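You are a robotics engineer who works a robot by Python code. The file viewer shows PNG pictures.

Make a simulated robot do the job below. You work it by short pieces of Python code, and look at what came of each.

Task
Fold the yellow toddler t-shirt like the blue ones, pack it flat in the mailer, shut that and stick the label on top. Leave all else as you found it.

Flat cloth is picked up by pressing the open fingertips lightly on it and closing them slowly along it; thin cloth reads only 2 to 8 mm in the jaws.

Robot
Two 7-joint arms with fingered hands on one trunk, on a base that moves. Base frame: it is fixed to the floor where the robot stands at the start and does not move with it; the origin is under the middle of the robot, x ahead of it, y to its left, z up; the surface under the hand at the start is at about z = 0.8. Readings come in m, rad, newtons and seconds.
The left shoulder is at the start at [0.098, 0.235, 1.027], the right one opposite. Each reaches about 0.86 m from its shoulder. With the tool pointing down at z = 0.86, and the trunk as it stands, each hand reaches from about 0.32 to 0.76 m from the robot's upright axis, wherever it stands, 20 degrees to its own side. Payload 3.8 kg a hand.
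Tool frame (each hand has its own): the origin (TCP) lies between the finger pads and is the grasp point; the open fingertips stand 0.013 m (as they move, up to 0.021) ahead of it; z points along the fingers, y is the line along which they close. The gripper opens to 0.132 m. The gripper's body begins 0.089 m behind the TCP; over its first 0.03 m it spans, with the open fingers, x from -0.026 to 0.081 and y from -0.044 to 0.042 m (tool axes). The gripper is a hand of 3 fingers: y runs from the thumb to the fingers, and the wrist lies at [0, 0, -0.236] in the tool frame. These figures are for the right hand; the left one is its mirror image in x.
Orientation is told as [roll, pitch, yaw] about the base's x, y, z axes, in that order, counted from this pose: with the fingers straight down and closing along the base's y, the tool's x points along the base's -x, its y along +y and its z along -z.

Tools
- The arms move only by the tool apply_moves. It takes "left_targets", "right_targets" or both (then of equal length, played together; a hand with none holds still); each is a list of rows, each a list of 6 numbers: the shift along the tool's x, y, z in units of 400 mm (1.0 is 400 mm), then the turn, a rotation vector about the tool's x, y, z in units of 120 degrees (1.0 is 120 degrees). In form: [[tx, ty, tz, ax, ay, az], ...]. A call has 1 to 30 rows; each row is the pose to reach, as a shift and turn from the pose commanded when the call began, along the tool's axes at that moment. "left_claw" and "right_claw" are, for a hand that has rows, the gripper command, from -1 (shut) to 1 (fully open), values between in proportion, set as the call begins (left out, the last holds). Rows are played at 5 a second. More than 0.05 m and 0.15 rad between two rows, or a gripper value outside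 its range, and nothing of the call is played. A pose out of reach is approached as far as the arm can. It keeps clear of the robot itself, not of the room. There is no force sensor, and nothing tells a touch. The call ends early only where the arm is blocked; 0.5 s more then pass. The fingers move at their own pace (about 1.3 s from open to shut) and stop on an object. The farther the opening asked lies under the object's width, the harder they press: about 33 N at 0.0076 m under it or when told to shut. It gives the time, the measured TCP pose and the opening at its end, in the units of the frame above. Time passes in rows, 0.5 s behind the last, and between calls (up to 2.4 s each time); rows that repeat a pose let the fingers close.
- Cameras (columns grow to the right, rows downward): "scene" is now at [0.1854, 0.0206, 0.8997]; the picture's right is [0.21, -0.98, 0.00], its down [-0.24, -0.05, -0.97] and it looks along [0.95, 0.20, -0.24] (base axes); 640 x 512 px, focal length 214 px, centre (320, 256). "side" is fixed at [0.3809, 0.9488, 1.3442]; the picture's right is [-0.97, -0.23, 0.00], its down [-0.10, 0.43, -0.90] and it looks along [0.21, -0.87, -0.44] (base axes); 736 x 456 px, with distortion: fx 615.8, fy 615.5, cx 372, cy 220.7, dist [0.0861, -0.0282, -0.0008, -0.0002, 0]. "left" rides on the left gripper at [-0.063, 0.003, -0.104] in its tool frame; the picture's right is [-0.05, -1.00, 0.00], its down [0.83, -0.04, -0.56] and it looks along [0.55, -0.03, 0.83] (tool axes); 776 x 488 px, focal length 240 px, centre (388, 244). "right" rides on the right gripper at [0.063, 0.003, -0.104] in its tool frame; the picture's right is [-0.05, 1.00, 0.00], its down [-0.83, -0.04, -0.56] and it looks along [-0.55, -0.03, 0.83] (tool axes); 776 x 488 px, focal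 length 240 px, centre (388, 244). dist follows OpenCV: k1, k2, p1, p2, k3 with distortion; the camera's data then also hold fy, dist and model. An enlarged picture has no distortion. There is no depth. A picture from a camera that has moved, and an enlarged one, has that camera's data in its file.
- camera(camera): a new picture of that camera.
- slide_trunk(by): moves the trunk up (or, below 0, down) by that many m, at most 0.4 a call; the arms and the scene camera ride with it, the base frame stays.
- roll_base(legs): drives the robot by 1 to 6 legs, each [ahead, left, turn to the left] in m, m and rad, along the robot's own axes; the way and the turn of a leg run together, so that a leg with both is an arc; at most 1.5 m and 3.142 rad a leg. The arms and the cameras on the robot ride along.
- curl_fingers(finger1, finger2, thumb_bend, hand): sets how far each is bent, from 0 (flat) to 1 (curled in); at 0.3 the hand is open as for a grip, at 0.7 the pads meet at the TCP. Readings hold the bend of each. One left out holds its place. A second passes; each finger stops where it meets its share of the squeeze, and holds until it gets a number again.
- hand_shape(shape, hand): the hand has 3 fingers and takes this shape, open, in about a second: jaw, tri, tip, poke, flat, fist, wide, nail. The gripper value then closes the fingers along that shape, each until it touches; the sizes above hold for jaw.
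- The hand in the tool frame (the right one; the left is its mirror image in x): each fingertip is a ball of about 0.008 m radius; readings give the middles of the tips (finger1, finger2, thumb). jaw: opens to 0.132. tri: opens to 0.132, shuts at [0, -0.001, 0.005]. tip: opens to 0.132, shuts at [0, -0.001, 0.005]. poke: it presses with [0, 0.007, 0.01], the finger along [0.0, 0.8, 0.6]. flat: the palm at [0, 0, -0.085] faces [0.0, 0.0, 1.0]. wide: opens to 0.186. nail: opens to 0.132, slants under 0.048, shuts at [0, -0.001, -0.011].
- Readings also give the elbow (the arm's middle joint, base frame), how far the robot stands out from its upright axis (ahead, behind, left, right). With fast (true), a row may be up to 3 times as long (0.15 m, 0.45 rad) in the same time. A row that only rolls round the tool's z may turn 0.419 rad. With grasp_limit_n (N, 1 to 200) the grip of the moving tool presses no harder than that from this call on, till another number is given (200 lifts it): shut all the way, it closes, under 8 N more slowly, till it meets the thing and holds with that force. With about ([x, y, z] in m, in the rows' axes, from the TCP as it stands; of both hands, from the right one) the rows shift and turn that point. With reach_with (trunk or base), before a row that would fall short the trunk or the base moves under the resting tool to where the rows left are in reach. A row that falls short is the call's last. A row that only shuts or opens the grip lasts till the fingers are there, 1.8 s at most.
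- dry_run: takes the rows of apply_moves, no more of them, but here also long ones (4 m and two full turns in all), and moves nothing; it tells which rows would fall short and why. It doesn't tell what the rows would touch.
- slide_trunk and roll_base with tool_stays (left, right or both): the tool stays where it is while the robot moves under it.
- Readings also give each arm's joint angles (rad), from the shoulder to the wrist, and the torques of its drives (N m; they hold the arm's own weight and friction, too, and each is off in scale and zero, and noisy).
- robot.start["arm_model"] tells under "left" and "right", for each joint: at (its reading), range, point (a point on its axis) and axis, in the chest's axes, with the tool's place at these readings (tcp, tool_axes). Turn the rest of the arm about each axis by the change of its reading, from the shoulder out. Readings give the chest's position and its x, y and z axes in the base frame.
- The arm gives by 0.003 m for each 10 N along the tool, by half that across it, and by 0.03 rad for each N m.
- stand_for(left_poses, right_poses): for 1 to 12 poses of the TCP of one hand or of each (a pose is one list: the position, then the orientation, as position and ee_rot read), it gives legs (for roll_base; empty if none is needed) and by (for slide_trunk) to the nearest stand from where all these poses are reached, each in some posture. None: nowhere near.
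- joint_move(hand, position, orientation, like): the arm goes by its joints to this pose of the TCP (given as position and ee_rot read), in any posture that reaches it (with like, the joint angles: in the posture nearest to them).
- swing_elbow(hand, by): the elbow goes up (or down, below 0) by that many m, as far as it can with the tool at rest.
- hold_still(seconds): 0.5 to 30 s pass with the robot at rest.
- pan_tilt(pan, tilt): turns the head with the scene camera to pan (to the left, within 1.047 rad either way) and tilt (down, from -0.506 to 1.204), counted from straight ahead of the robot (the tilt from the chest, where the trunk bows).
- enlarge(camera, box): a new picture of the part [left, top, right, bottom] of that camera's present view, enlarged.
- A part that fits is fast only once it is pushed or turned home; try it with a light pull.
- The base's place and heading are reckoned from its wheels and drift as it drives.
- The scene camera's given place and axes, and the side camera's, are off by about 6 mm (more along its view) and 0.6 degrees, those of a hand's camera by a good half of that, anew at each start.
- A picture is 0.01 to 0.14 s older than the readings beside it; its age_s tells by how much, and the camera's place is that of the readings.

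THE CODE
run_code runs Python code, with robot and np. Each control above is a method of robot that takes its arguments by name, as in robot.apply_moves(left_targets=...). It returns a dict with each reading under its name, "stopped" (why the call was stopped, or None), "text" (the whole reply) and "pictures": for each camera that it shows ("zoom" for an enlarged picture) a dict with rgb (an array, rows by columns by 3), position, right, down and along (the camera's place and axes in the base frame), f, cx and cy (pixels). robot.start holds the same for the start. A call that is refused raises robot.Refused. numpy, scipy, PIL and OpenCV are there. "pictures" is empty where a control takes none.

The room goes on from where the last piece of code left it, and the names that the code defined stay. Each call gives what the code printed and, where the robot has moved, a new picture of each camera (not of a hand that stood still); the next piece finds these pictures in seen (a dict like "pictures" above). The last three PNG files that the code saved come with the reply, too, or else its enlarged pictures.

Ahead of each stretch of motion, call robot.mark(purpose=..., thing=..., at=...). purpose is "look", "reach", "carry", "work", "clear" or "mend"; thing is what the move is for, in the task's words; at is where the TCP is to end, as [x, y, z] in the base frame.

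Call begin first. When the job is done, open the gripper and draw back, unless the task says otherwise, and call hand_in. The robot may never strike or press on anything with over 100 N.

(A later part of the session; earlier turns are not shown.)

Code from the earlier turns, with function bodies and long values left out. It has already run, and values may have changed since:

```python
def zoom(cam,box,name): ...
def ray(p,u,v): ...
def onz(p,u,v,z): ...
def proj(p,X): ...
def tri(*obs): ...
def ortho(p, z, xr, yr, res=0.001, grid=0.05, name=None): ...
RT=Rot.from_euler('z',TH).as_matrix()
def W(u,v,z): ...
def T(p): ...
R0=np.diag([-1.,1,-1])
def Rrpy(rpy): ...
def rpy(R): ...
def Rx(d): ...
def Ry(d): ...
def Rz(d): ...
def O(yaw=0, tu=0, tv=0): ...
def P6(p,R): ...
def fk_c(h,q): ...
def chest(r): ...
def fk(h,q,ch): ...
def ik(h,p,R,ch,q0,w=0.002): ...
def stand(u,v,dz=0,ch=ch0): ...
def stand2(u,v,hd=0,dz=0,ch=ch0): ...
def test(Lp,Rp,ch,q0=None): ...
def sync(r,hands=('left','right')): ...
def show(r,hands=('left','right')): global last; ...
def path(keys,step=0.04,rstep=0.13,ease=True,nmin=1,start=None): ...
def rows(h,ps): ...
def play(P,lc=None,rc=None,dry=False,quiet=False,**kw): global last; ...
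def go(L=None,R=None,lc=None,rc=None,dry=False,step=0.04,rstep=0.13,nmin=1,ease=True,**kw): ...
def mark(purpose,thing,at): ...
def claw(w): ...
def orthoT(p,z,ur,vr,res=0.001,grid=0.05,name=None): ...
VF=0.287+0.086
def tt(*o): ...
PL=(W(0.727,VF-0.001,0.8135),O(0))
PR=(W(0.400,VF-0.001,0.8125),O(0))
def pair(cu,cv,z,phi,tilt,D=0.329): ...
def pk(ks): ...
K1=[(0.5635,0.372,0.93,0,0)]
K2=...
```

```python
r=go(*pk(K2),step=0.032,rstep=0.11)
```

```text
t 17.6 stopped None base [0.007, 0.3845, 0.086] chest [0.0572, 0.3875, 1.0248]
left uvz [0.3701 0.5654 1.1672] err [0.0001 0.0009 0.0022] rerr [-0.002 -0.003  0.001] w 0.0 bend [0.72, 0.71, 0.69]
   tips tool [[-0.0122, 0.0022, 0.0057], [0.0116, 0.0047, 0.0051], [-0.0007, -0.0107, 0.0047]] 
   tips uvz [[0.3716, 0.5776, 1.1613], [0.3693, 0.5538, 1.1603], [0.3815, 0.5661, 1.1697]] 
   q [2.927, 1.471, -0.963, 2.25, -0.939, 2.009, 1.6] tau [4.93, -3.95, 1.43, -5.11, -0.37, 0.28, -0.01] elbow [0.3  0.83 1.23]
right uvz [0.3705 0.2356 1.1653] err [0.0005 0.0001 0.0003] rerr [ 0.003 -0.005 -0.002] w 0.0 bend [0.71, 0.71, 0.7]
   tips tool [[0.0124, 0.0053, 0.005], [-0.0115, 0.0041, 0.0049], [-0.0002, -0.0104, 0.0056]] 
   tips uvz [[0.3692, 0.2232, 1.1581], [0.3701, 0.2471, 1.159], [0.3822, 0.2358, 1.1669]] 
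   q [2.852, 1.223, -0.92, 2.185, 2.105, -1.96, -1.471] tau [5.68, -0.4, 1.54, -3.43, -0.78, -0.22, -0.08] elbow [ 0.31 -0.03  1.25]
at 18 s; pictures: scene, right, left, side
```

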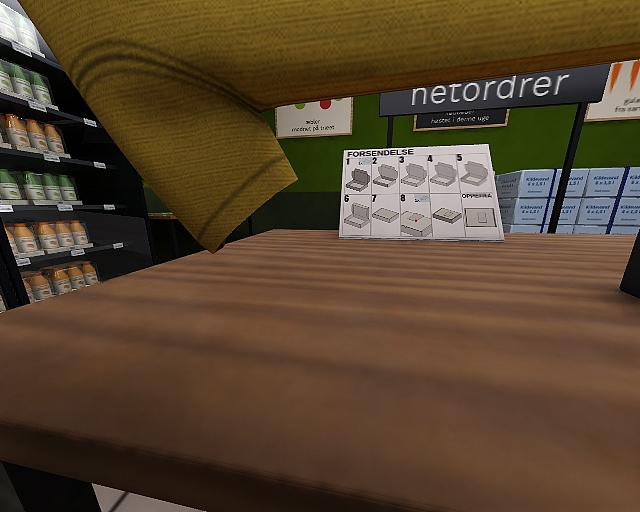

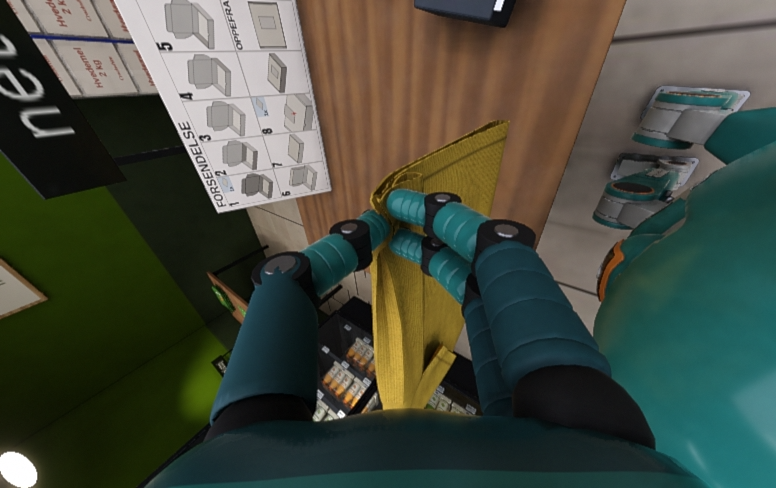

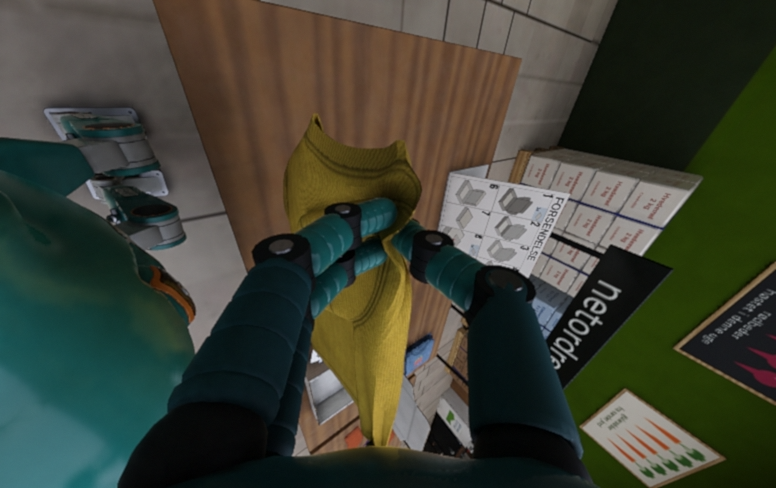

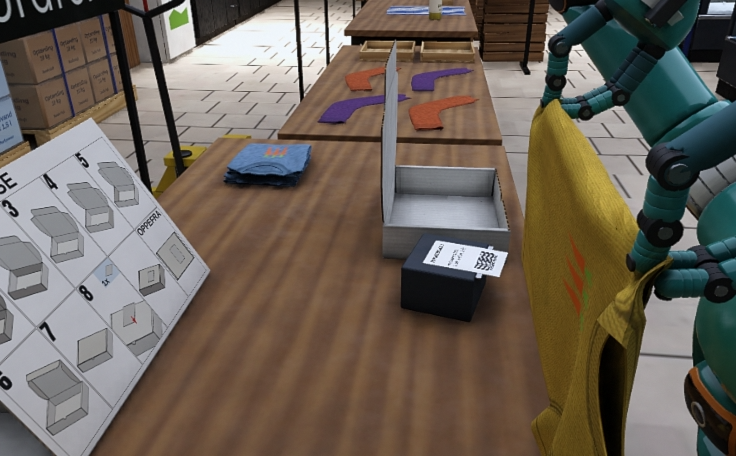

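```python
print(tt((seen['scene'],214,253),(seen['left'],316,116)))
K3=[(0.375,0.40,1.13,90,34),(0.445,0.40,1.09,90,28),(0.525,0.40,1.015,90,18),(0.60,0.40,0.935,90,8),(0.665,0.40,0.865,90,0),(0.71,0.40,0.826,90,-6)]
d=go(*pk(K3+[(0.74,0.40,0.83,90,-3)]),dry=True)
if 'every row is in reach' in d['text']:
    mark('work','yellow t-shirt',pair(*K3[-1])[0][0])
    r=go(*pk(K3),step=0.024)
```

```text
(array([0.4773, 0.5722, 0.8338]), [0.0113, 0.0113])
15 rows: every row is in reach
left fingertips at the last pose, as now bent (base frame): [[0.653, 0.673, 0.824], [0.654, 0.649, 0.825], [0.668, 0.663, 0.824]]
right fingertips at the last pose, as now bent (base frame): [[0.698, 0.321, 0.826], [0.695, 0.345, 0.826], [0.711, 0.335, 0.825]]
t 24.9 stopped None base [0.007, 0.3845, 0.086] chest [0.0555, 0.3889, 1.024]
left uvz [0.71   0.5659 0.8262] err [-0.      0.0014  0.0002] rerr [-0.002 -0.002 -0.001] w 0.0 bend [0.72, 0.71, 0.69]
   tips tool [[-0.0122, 0.0022, 0.0057], [0.0116, 0.0047, 0.0051], [0.0, -0.0108, 0.0042]] 
   tips uvz [[0.7072, 0.5781, 0.8207], [0.7048, 0.5543, 0.8216], [0.7203, 0.5659, 0.8209]] 
   q [2.07, 0.934, -1.4, 1.031, -1.386, 1.644, 0.607] tau [17.77, 4.41, 4.8, -0.78, -0.26, 0.16, 0.09] elbow [0.47 0.71 1.06]
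right uvz [0.7099 0.2336 0.8259] err [-0.0001 -0.0019 -0.0001] rerr [ 0.002  0.001 -0.004] w 0.0 bend [0.71, 0.71, 0.7]
   tips tool [[0.0124, 0.0053, 0.005], [-0.0122, 0.0049, 0.0062], [0.0, -0.0103, 0.0045]] 
   tips uvz [[0.704, 0.2213, 0.8215], [0.7044, 0.2459, 0.8203], [0.7196, 0.2336, 0.8203]] 
   q [2.124, 0.609, -1.36, 0.738, 1.698, -1.688, -2.594] tau [17.66, 6.73, 2.85, 0.97, -0.62, -0.05, -0.06] elbow [0.46 0.11 1.05]
at 25 s; pictures: scene, right, left, side
```

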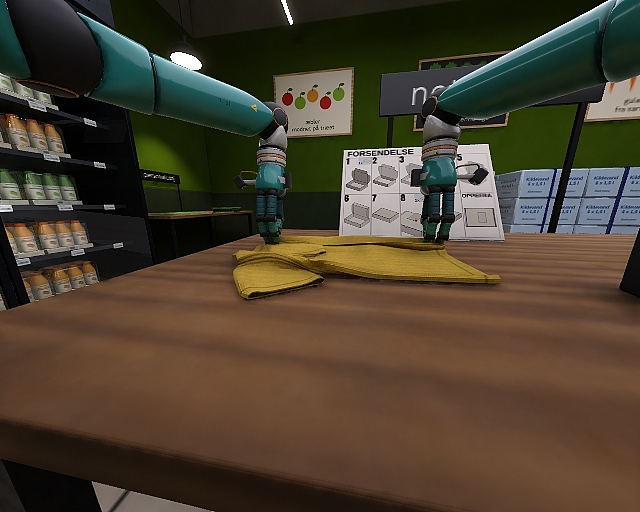

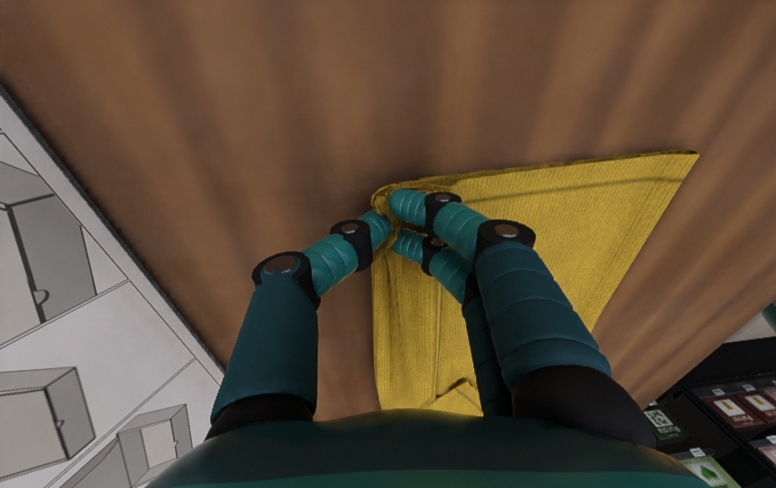

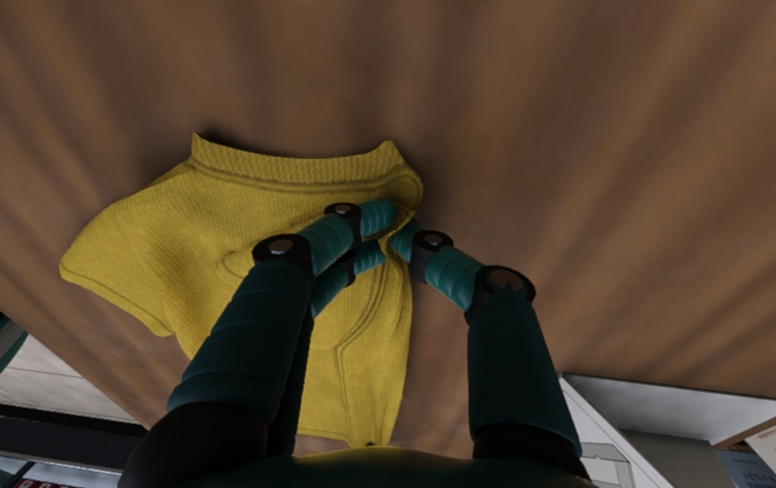

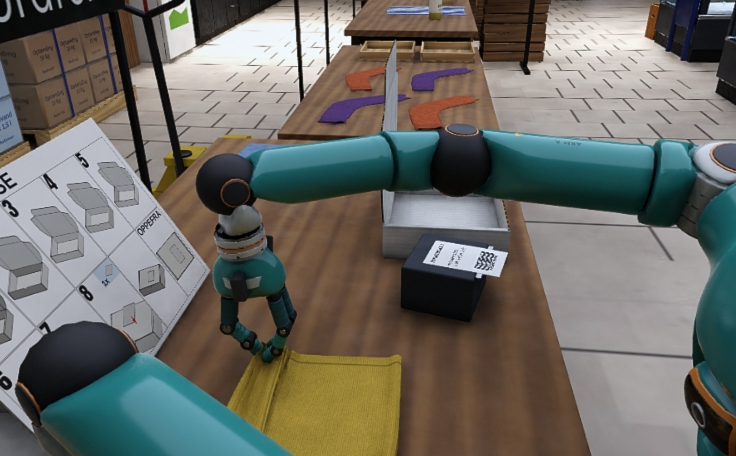

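```python
p=zoom('scene',[215,215,375,315],'a.png')
p=zoom('scene',[360,215,520,315],'b.png')
orthoT(seen['left'],0.806,(0.38,0.80),(0.15,0.68),0.0007,name='c.png');
```

```text
at 25 s; pictures: a.png, b.png, c.png
```

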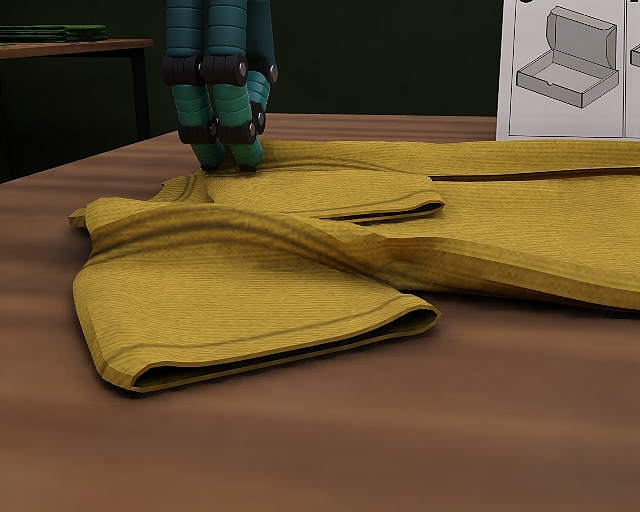

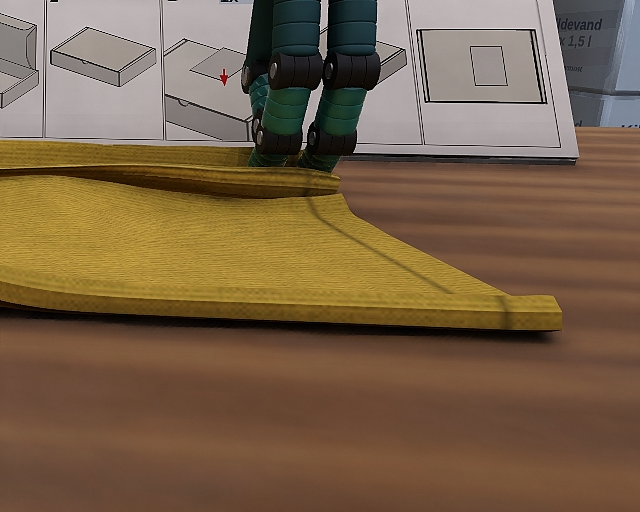

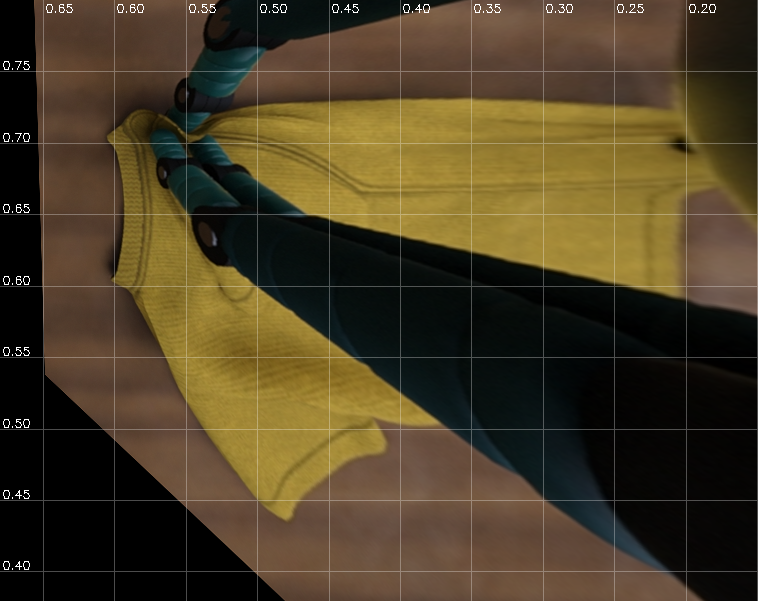

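```python
a1,b1=pair(0.738,0.40,0.829,90,-4); a2,b2=pair(0.742,0.40,0.86,90,0); a3,b3=pair(0.70,0.40,0.905,90,0)
P1=path({'left':[a1],'right':[b1]},step=0.01,ease=False)
st={'left':a1,'right':b1}
P2=path({'left':[a2,a3,(W(0.48,0.50,0.92),O(90))],'right':[b2,b3,(W(0.525,0.235,0.92),O(90))]},step=0.035,start=st)
P={h:P1[h]+P2[h] for h in P1}
d=play(P,dry=True)
mark('clear','yellow t-shirt',W(0.48,0.50,0.92))
if 'every row is in reach' in d['text']: r=play(P,lc=claw(0.035),rc=claw(0.035))
```

```text
14 rows: every row is in reach
left fingertips at the last pose, as now bent (base frame): [[0.405, 0.573, 0.914], [0.405, 0.549, 0.915], [0.419, 0.563, 0.916]]
right fingertips at the last pose, as now bent (base frame): [[0.485, 0.291, 0.916], [0.482, 0.315, 0.915], [0.498, 0.305, 0.917]]
t 28.2 stopped None base [0.007, 0.3845, 0.086] chest [0.0563, 0.387, 1.0267]
left uvz [0.4802 0.4984 0.9208] err [ 0.0002 -0.0016  0.0008] rerr [ 0.005 -0.    -0.002] w 0.036 bend [0.59, 0.6, 0.59]
   tips tool [[-0.0123, 0.0257, 0.0055], [0.0126, 0.025, 0.0049], [0.0003, -0.0264, 0.0037]] 
   tips uvz [[0.4545, 0.5108, 0.9154], [0.4552, 0.4859, 0.9158], [0.5066, 0.4981, 0.9171]] 
   q [2.253, 1.257, -1.271, 2.128, -1.206, 1.63, 1.45] tau [12.11, 0.34, 5.25, -1.95, 0.11, 0.03, -0.01] elbow [0.42 0.79 1.13]
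right uvz [0.525  0.2326 0.9219] err [ 0.     -0.0024  0.0019] rerr [-0.002 -0.003  0.   ] w 0.0353 bend [0.59, 0.59, 0.59]
   tips tool [[0.0117, 0.0257, 0.0061], [-0.0124, 0.0256, 0.0051], [-0.0003, -0.027, 0.0037]] 
   tips uvz [[0.4993, 0.2209, 0.9157], [0.4994, 0.245, 0.9167], [0.552, 0.2329, 0.9183]] 
   q [2.19, 1.119, -1.22, 1.892, 1.854, -1.7, -1.897] tau [11.96, 3.61, 5.4, -0.42, -0.29, 0.12, -0.14] elbow [ 0.4  -0.04  1.11]
at 28 s; pictures: scene, right, left, side
```

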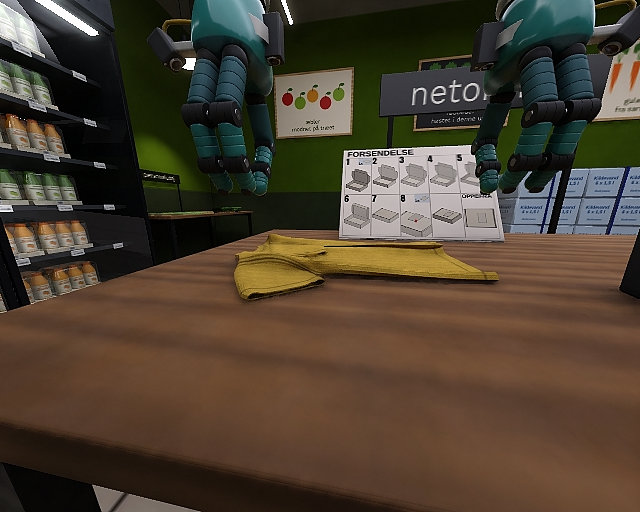

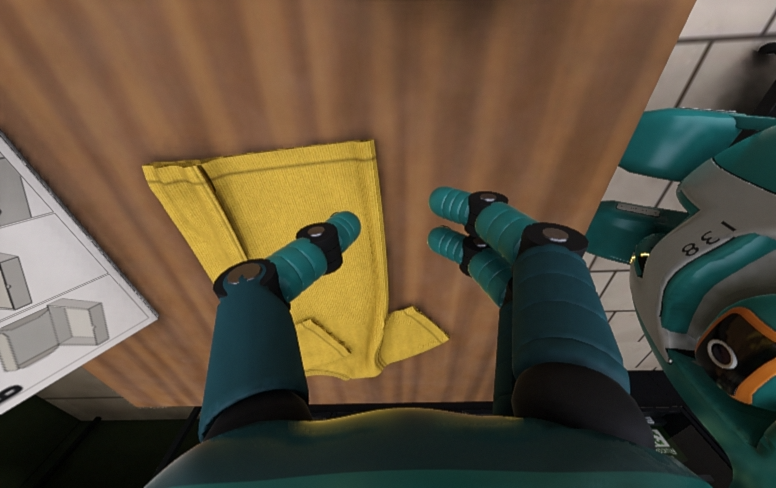

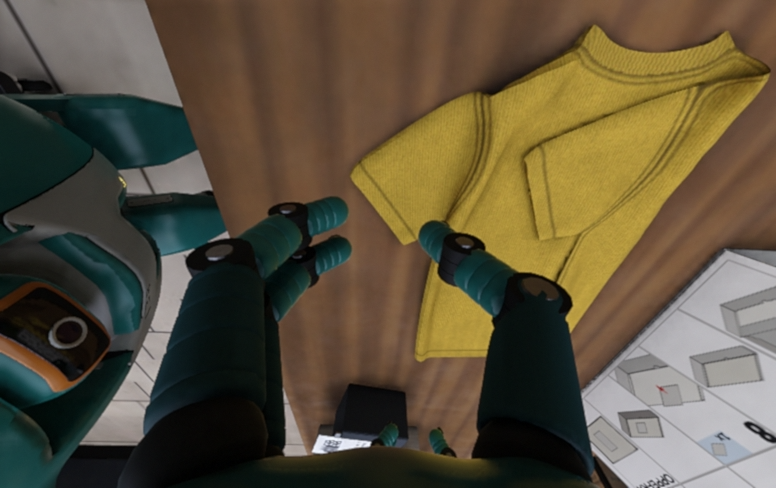

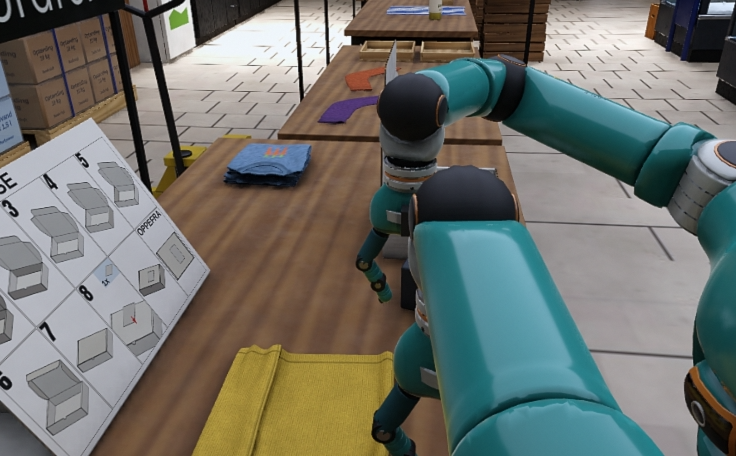

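```python
S3=seen
orthoT(S3['left'],0.806,(0.38,0.80),(0.15,0.68),0.0006,name='a.png')
orthoT(S3['right'],0.806,(0.38,0.80),(0.15,0.68),0.0006,name='b.png')
p=zoom('scene',[215,205,515,325],'c.png')
print('cuff top',tt((S3['left'],351,175),(S3['right'],449,340),(S3['scene'],244,299)))
print('cuff bot',tt((S3['left'],404,246),(S3['right'],410,307),(S3['scene'],325,280)))
print('hem',tt((S3['left'],416,360),(S3['right'],374,140),(S3['scene'],498,278)))
```

```text
cuff top (array([0.4436, 0.4974, 0.8018]), [0.0067, 0.0023, 0.0073])
cuff bot (array([0.5025, 0.4203, 0.8046]), [0.0041, 0.0027, 0.0042])
hem (array([0.5361, 0.2067, 0.8086]), [0.0029, 0.0019, 0.0024])
at 28 s; pictures: a.png, b.png, c.png
```

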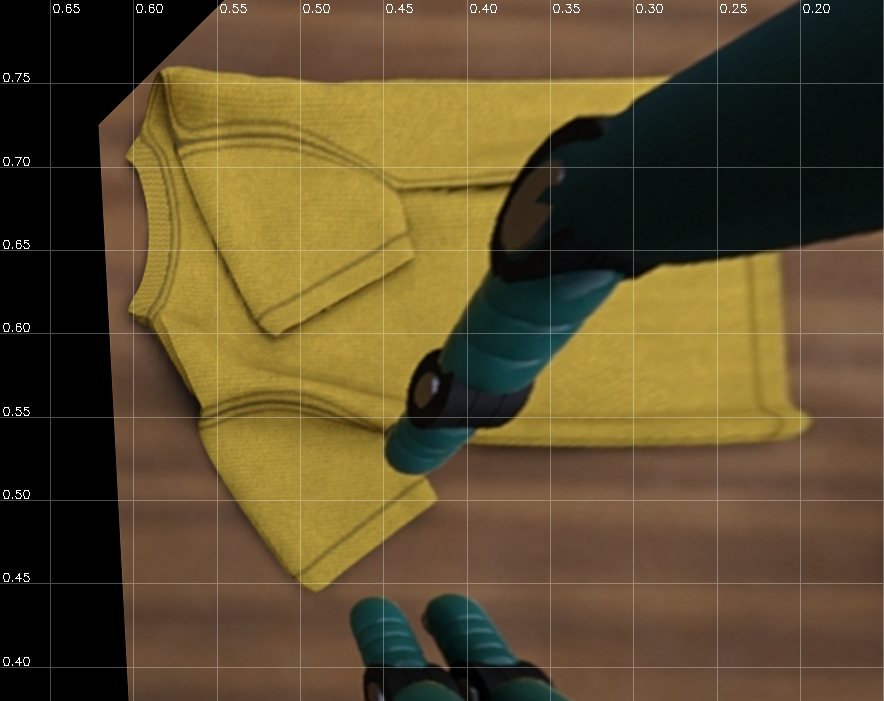

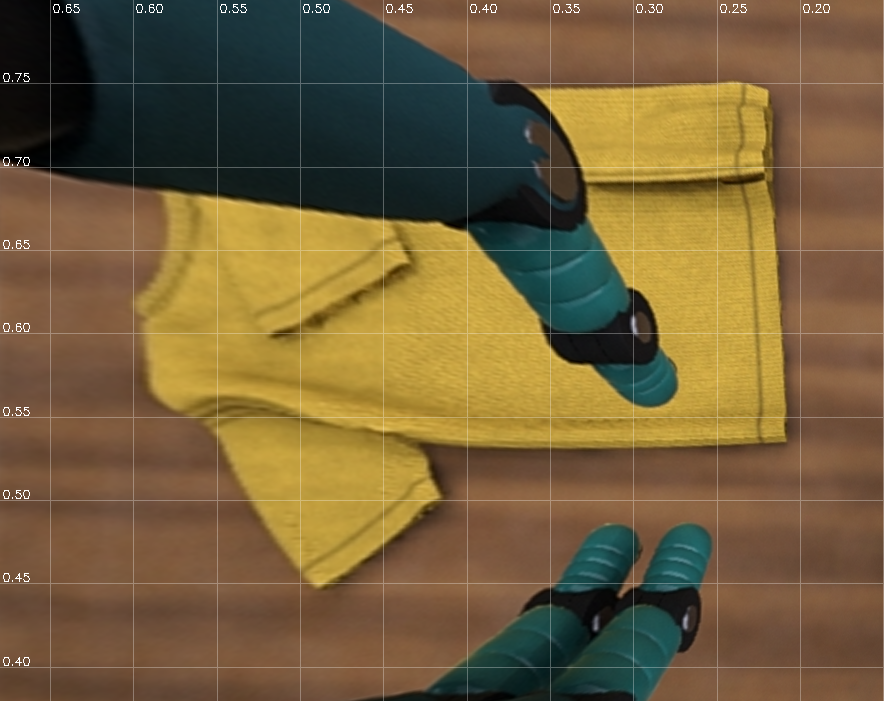

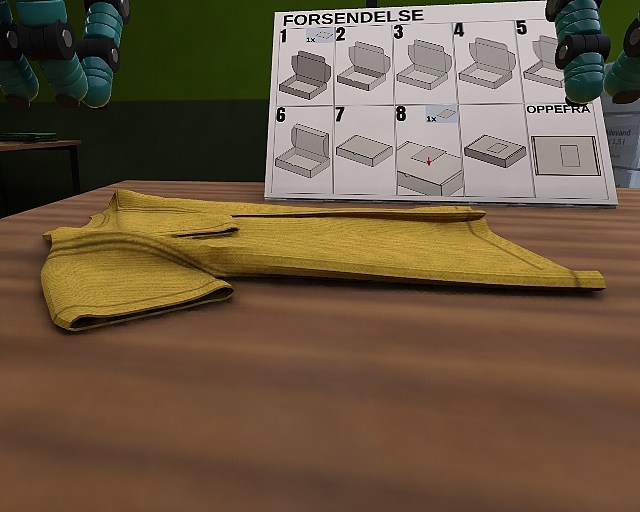

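```python
p=zoom('right',[130,110,400,280],'a.png')
p=zoom('side',[200,330,410,456],'b.png')
p=zoom('left',[340,10,776,290],'c.png')
```

```text
at 28 s; pictures: a.png, b.png, c.png
```

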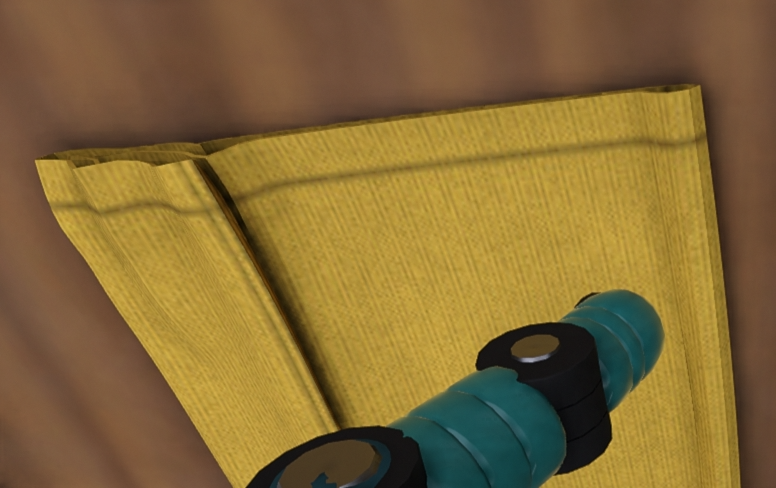

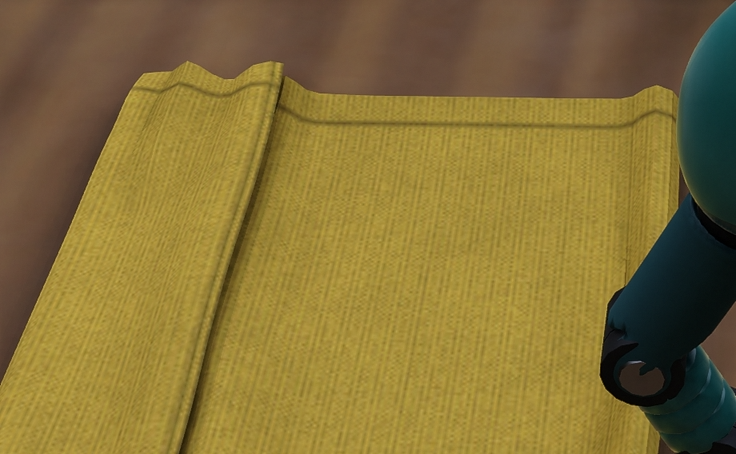

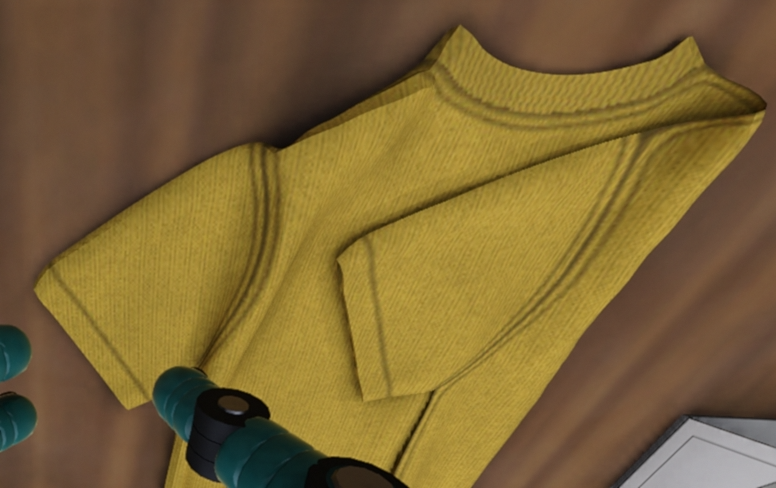

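```python
mark('reach','yellow t-shirt',W(0.485,0.49,0.8135))
PL=(W(0.485,0.490,0.8132),O(90)); PR=(W(0.5475,0.234,0.8125),O(90))
P1=path({'left':[(W(0.485,0.490,0.835),O(90))],'right':[(W(0.5475,0.234,0.835),O(90))]},step=0.03,ease=False)
P={'left':P1['left']+[(W(0.485,0.490,0.821),O(90)),PL],'right':P1['right']+[(W(0.5475,0.234,0.821),O(90)),PR]}
r=play(P,rc=claw(0.026))
p=zoom('right',[270,120,520,290],'a.png')
```

```text
t 29.7 stopped None base [0.007, 0.3845, 0.086] chest [0.0557, 0.3868, 1.0246]
left uvz [0.4852 0.4877 0.816 ] err [ 0.0002 -0.0023  0.0028] rerr [ 0.003 -0.    -0.003] w 0.0364 bend [0.6, 0.6, 0.59]
   tips tool [[-0.0118, 0.0257, 0.0045], [0.0126, 0.025, 0.0049], [0.0003, -0.0264, 0.0037]] 
   tips uvz [[0.4595, 0.4996, 0.8115], [0.4601, 0.4752, 0.8111], [0.5116, 0.4873, 0.8123]] 
   q [2.079, 1.187, -1.398, 2.176, -1.45, 1.456, 1.499] tau [10.96, 1.17, 3.95, -0.86, -0.12, -0.17, -0.03] elbow [0.44 0.78 1.08]
right uvz [0.548  0.2336 0.8146] err [ 0.0005 -0.0004  0.0021] rerr [-0.002 -0.005  0.   ] w 0.0255 bend [0.62, 0.62, 0.62]
   tips tool [[0.0118, 0.0218, 0.0047], [-0.0117, 0.0211, 0.0048], [0.0008, -0.0218, 0.0032]] 
   tips uvz [[0.5262, 0.2218, 0.8098], [0.5269, 0.2453, 0.8097], [0.5698, 0.2328, 0.8115]] 
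   q [2.018, 1.065, -1.319, 1.871, 1.655, -1.531, -1.934] tau [11.86, 4.58, 4.82, 1.56, -0.14, 0.31, -0.06] elbow [ 0.41 -0.03  1.06]
at 30 s; pictures: scene, right, left, side, a.png
```

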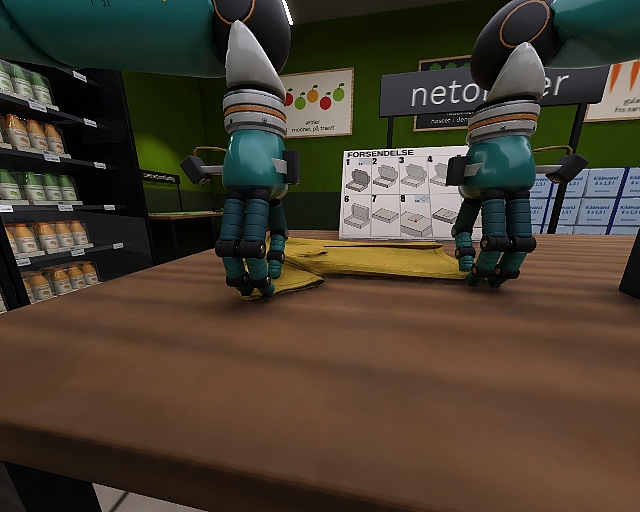

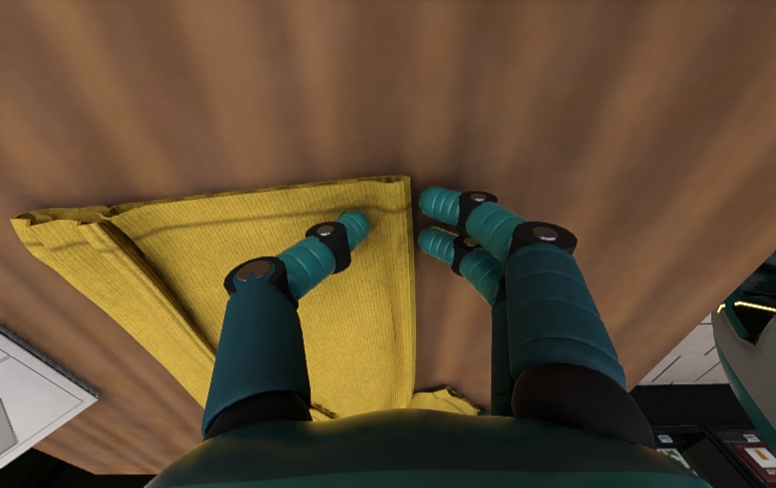

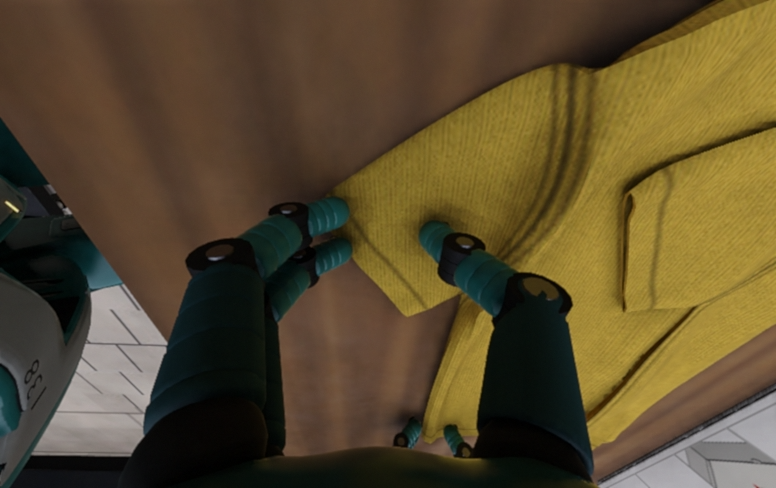

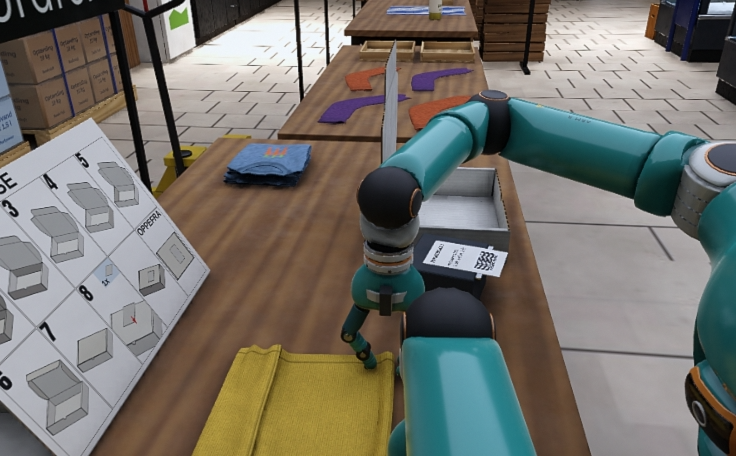

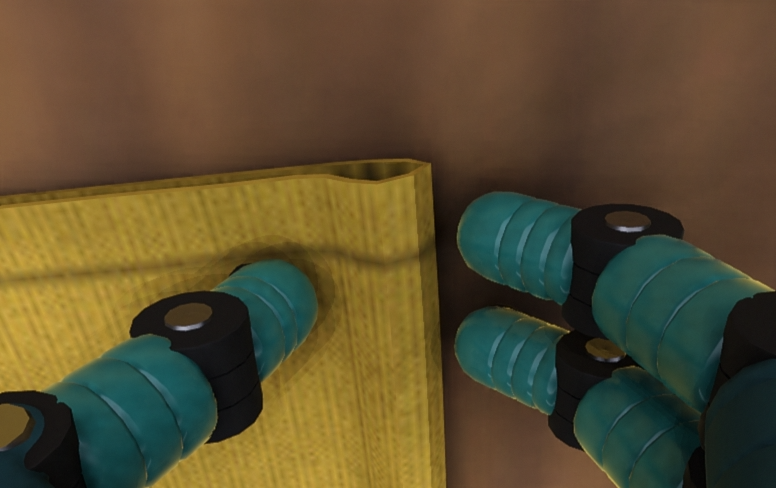

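```python
mark('work','yellow t-shirt',W(0.67,0.505,0.835))
r=play({'left':[PL]*6,'right':[PR]*6},lc=-1,rc=-1,grasp_limit_n=7)
p=zoom('right',[270,120,520,290],'a.png')
p=zoom('left',[270,120,520,320],'b.png')
```

```text
t 31.6 stopped None base [0.0071, 0.3845, 0.086] chest [0.0557, 0.3868, 1.0245]
left uvz [0.4856 0.4875 0.8164] err [ 0.0006 -0.0025  0.0032] rerr [ 0.002 -0.005  0.   ] w 0.0001 bend [0.7, 0.69, 0.7]
   tips tool [[-0.0113, 0.0084, 0.0067], [0.0128, 0.0097, 0.0064], [0.0001, -0.0067, 0.0059]] 
   tips uvz [[0.4772, 0.4988, 0.8097], [0.4759, 0.4747, 0.8099], [0.4923, 0.4874, 0.8105]] 
   q [2.08, 1.189, -1.396, 2.178, -1.45, 1.456, 1.501] tau [10.48, 1.8, 2.82, -0.31, -0.05, 0.11, 0.03] elbow [0.44 0.78 1.08]
right uvz [0.5487 0.2335 0.8159] err [ 0.0012 -0.0005  0.0034] rerr [ 0.    -0.007  0.001] w 0.0 bend [0.71, 0.71, 0.7]
   tips tool [[0.0129, 0.0053, 0.0075], [-0.012, 0.0038, 0.0075], [0.0003, -0.0079, 0.0049]] 
   tips uvz [[0.5434, 0.2206, 0.8084], [0.5449, 0.2455, 0.8084], [0.5566, 0.2332, 0.8111]] 
   q [2.018, 1.065, -1.318, 1.873, 1.656, -1.531, -1.934] tau [10.89, 3.89, 4.29, 0.92, -0.11, 0.09, -0.1] elbow [ 0.41 -0.03  1.06]
at 32 s; pictures: scene, right, left, side, a.png, b.png
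```

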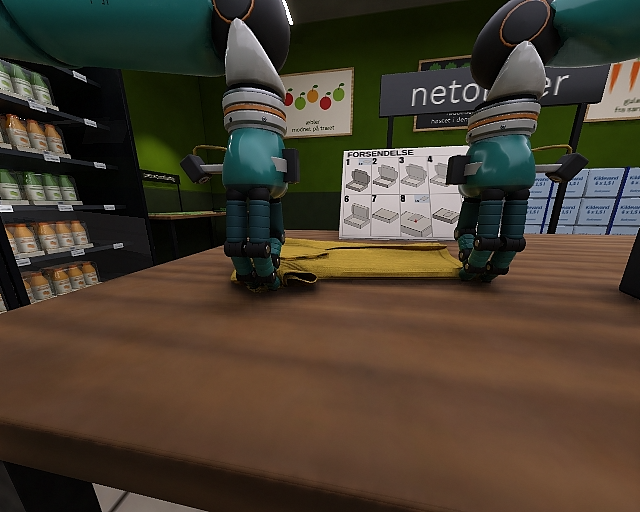

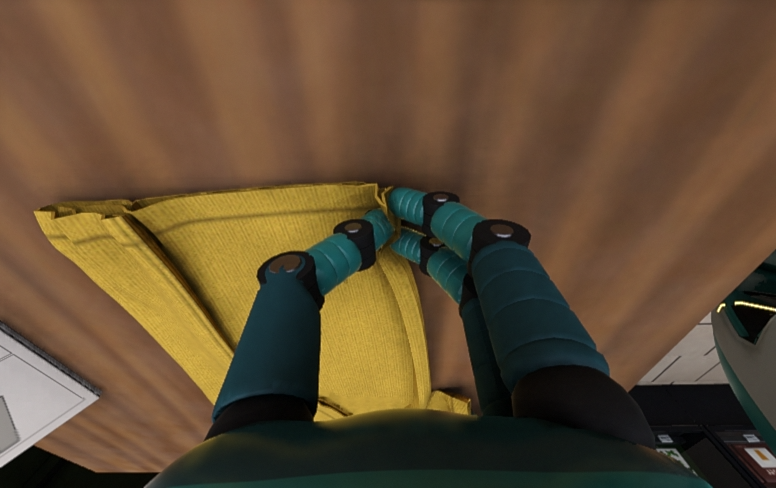

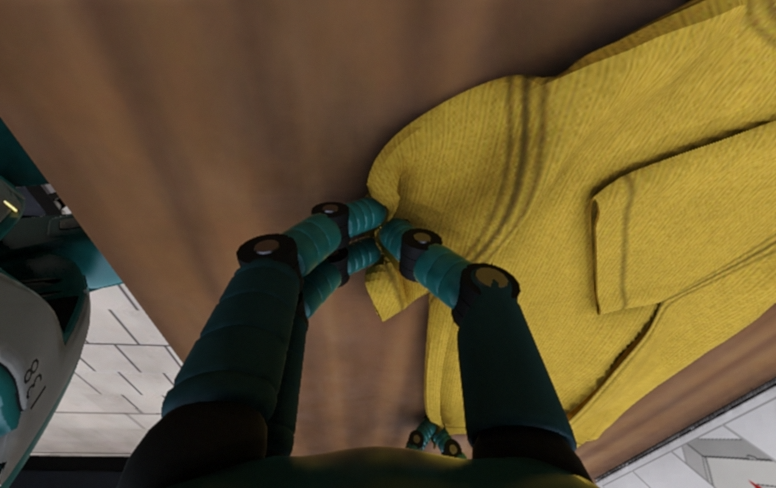

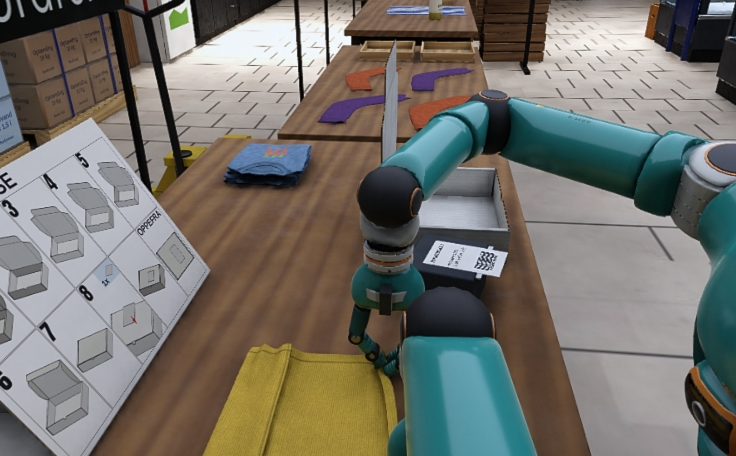

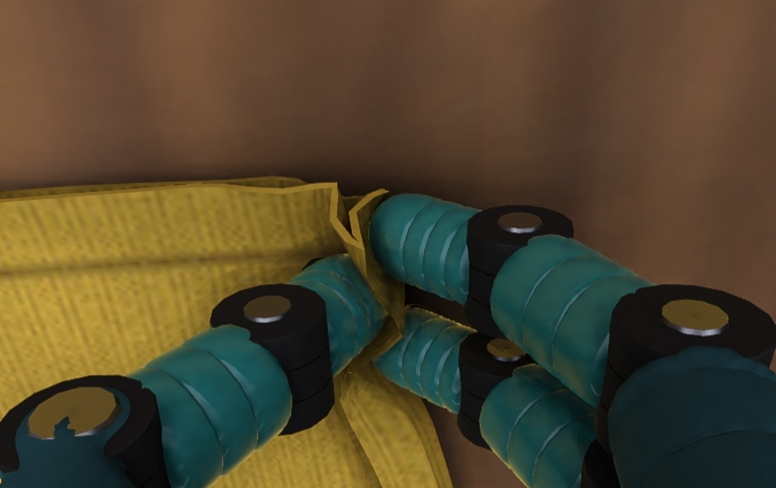

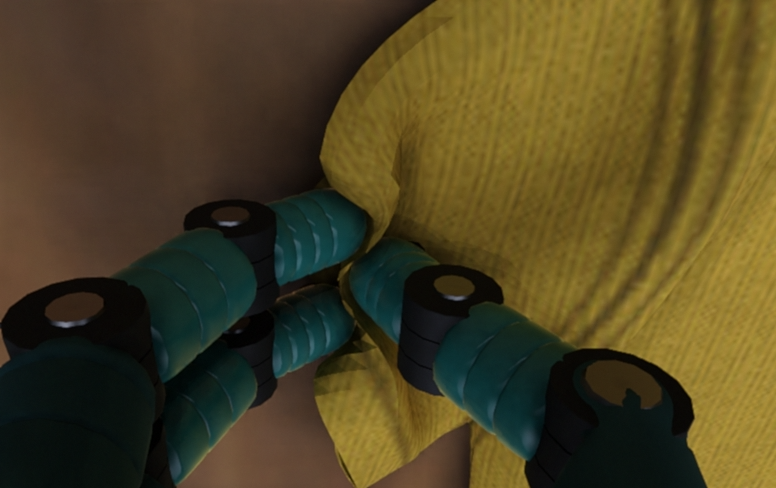

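```python
print('far fold hem',T(onz(seen['right'],36,211,0.812)).round(3), 'far fold mid',T(onz(seen['left'],776,288,0.812)).round(3))
Lk=[(W(0.497,0.492,0.853),O(90,0)),(W(0.545,0.497,0.888),O(90,-3)),(W(0.595,0.502,0.89),O(90,-7)),(W(0.637,0.505,0.865),O(90,-11)),(W(0.657,0.506,0.84),O(90,-14))]
Rk=[(W(0.548,0.234,0.829),O(90,0)),(W(0.557,0.234,0.842),O(90,-4)),(W(0.57,0.234,0.845),O(90,-9)),(W(0.583,0.234,0.841),O(90,-15)),(W(0.592,0.234,0.834),O(90,-20))]
d=go(Lk,Rk,dry=True,step=0.02)
if 'every row is in reach' in d['text']: r=go(Lk,Rk,step=0.02,lc=-1,rc=-1,grasp_limit_n=18)
p=zoom('scene',[215,195,515,315],'c.png')
```

```text
far fold hem [0.723 0.214 0.812] far fold mid [0.727 0.459 0.812]
13 rows: every row is in reach
left fingertips at the last pose, as now bent (base frame): [[0.573, 0.603, 0.836], [0.575, 0.579, 0.836], [0.587, 0.592, 0.834]]
right fingertips at the last pose, as now bent (base frame): [[0.549, 0.299, 0.83], [0.547, 0.323, 0.829], [0.56, 0.313, 0.827]]
t 34.9 stopped None base [0.007, 0.3845, 0.086] chest [0.0554, 0.3876, 1.0255]
left uvz [0.6585 0.5064 0.8395] err [ 0.0015  0.0004 -0.0005] rerr [ 0.    -0.002  0.003] w 0.0001 bend [0.71, 0.71, 0.7]
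   tips tool [[-0.0124, 0.0034, 0.0058], [0.0125, 0.0052, 0.0058], [0.0004, -0.0065, 0.0043]] 
   tips uvz [[0.6538, 0.5188, 0.8347], [0.6521, 0.4939, 0.8351], [0.6638, 0.506, 0.8338]] 
   q [2.105, 0.873, -1.401, 1.114, -1.271, 1.742, 0.775] tau [19.16, 3.77, 4.95, -0.51, -0.07, 0.19, 0.08] elbow [0.48 0.69 1.07]
right uvz [0.5913 0.2331 0.8348] err [-0.0007 -0.0009  0.0008] rerr [-0.002 -0.003 -0.002] w 0.0 bend [0.71, 0.71, 0.7]
   tips tool [[0.012, 0.0045, 0.0065], [-0.012, 0.0046, 0.0059], [-0.0005, -0.0072, 0.0054]] 
   tips uvz [[0.5848, 0.2211, 0.8302], [0.585, 0.2451, 0.8308], [0.5963, 0.2336, 0.8273]] 
   q [2.066, 0.829, -1.337, 1.25, 1.908, -1.81, -2.283] tau [16.53, 5.88, 5.1, 1.25, -0.17, -0.15, -0.05] elbow [0.45 0.04 1.05]
at 35 s; pictures: scene, right, left, side, c.png
```

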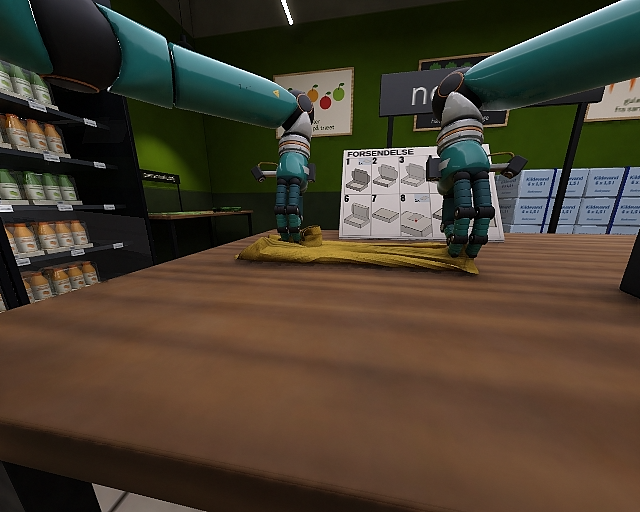

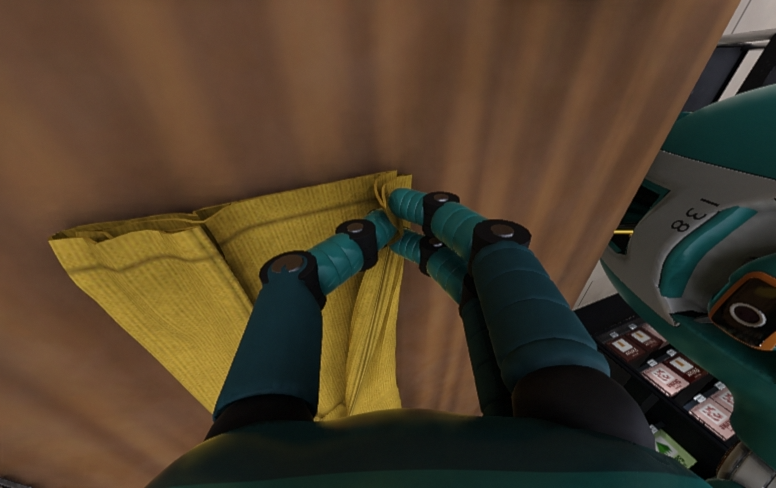

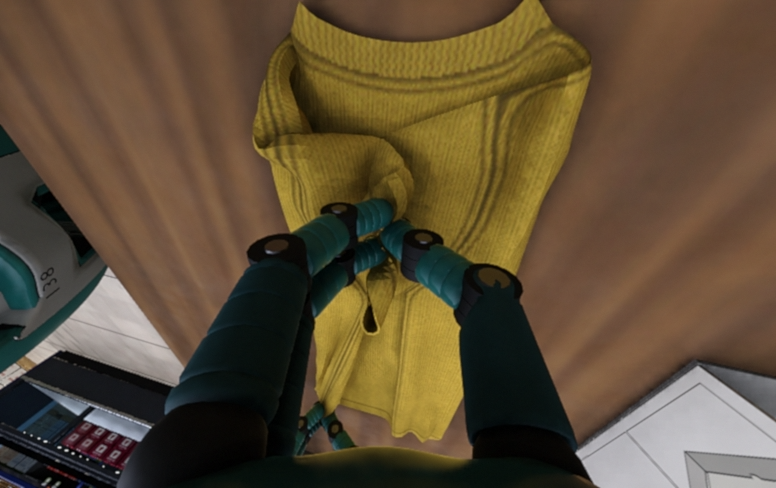

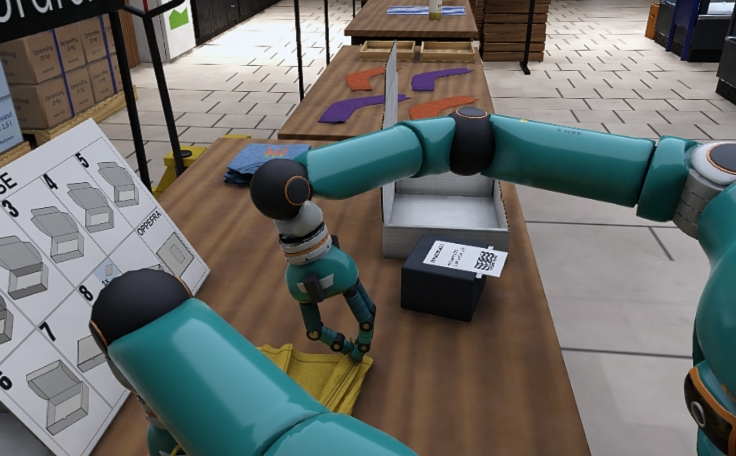

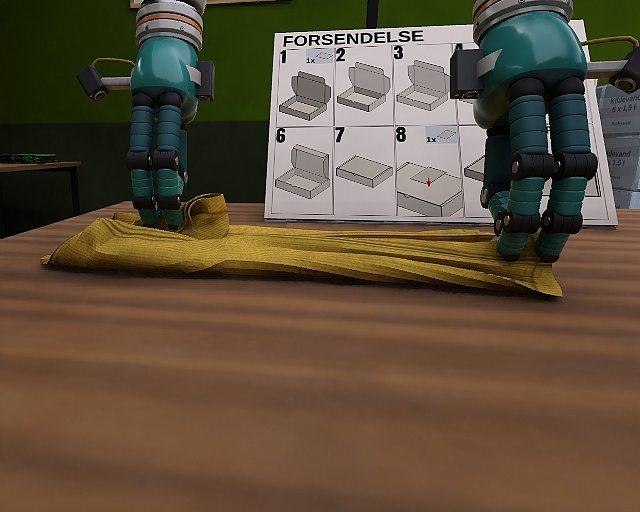

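```python
S4=seen
orthoT(S4['left'],0.81,(0.50,0.80),(0.15,0.68),0.0006,grid=0.025,name='a.png')
orthoT(S4['right'],0.81,(0.50,0.80),(0.15,0.68),0.0006,grid=0.025,name='b.png')
for uv in [(236,259),(262,261),(310,263),(400,267),(478,274)]: print(T(onz(S4['scene'],*uv,0.802)).round(3))
print(T(onz(S4['side'],372,361,0.805)).round(3),T(onz(S4['side'],352,415,0.805)).round(3))
p=zoom('right',[280,130,500,330],'c.png')
```

```text
[0.585 0.595 0.802]
[0.579 0.544 0.802]
[0.58  0.46  0.802]
[0.579 0.317 0.802]
[0.561 0.215 0.802]
[0.573 0.228 0.805] [0.587 0.329 0.805]
at 37 s; pictures: a.png, b.png, c.png
```

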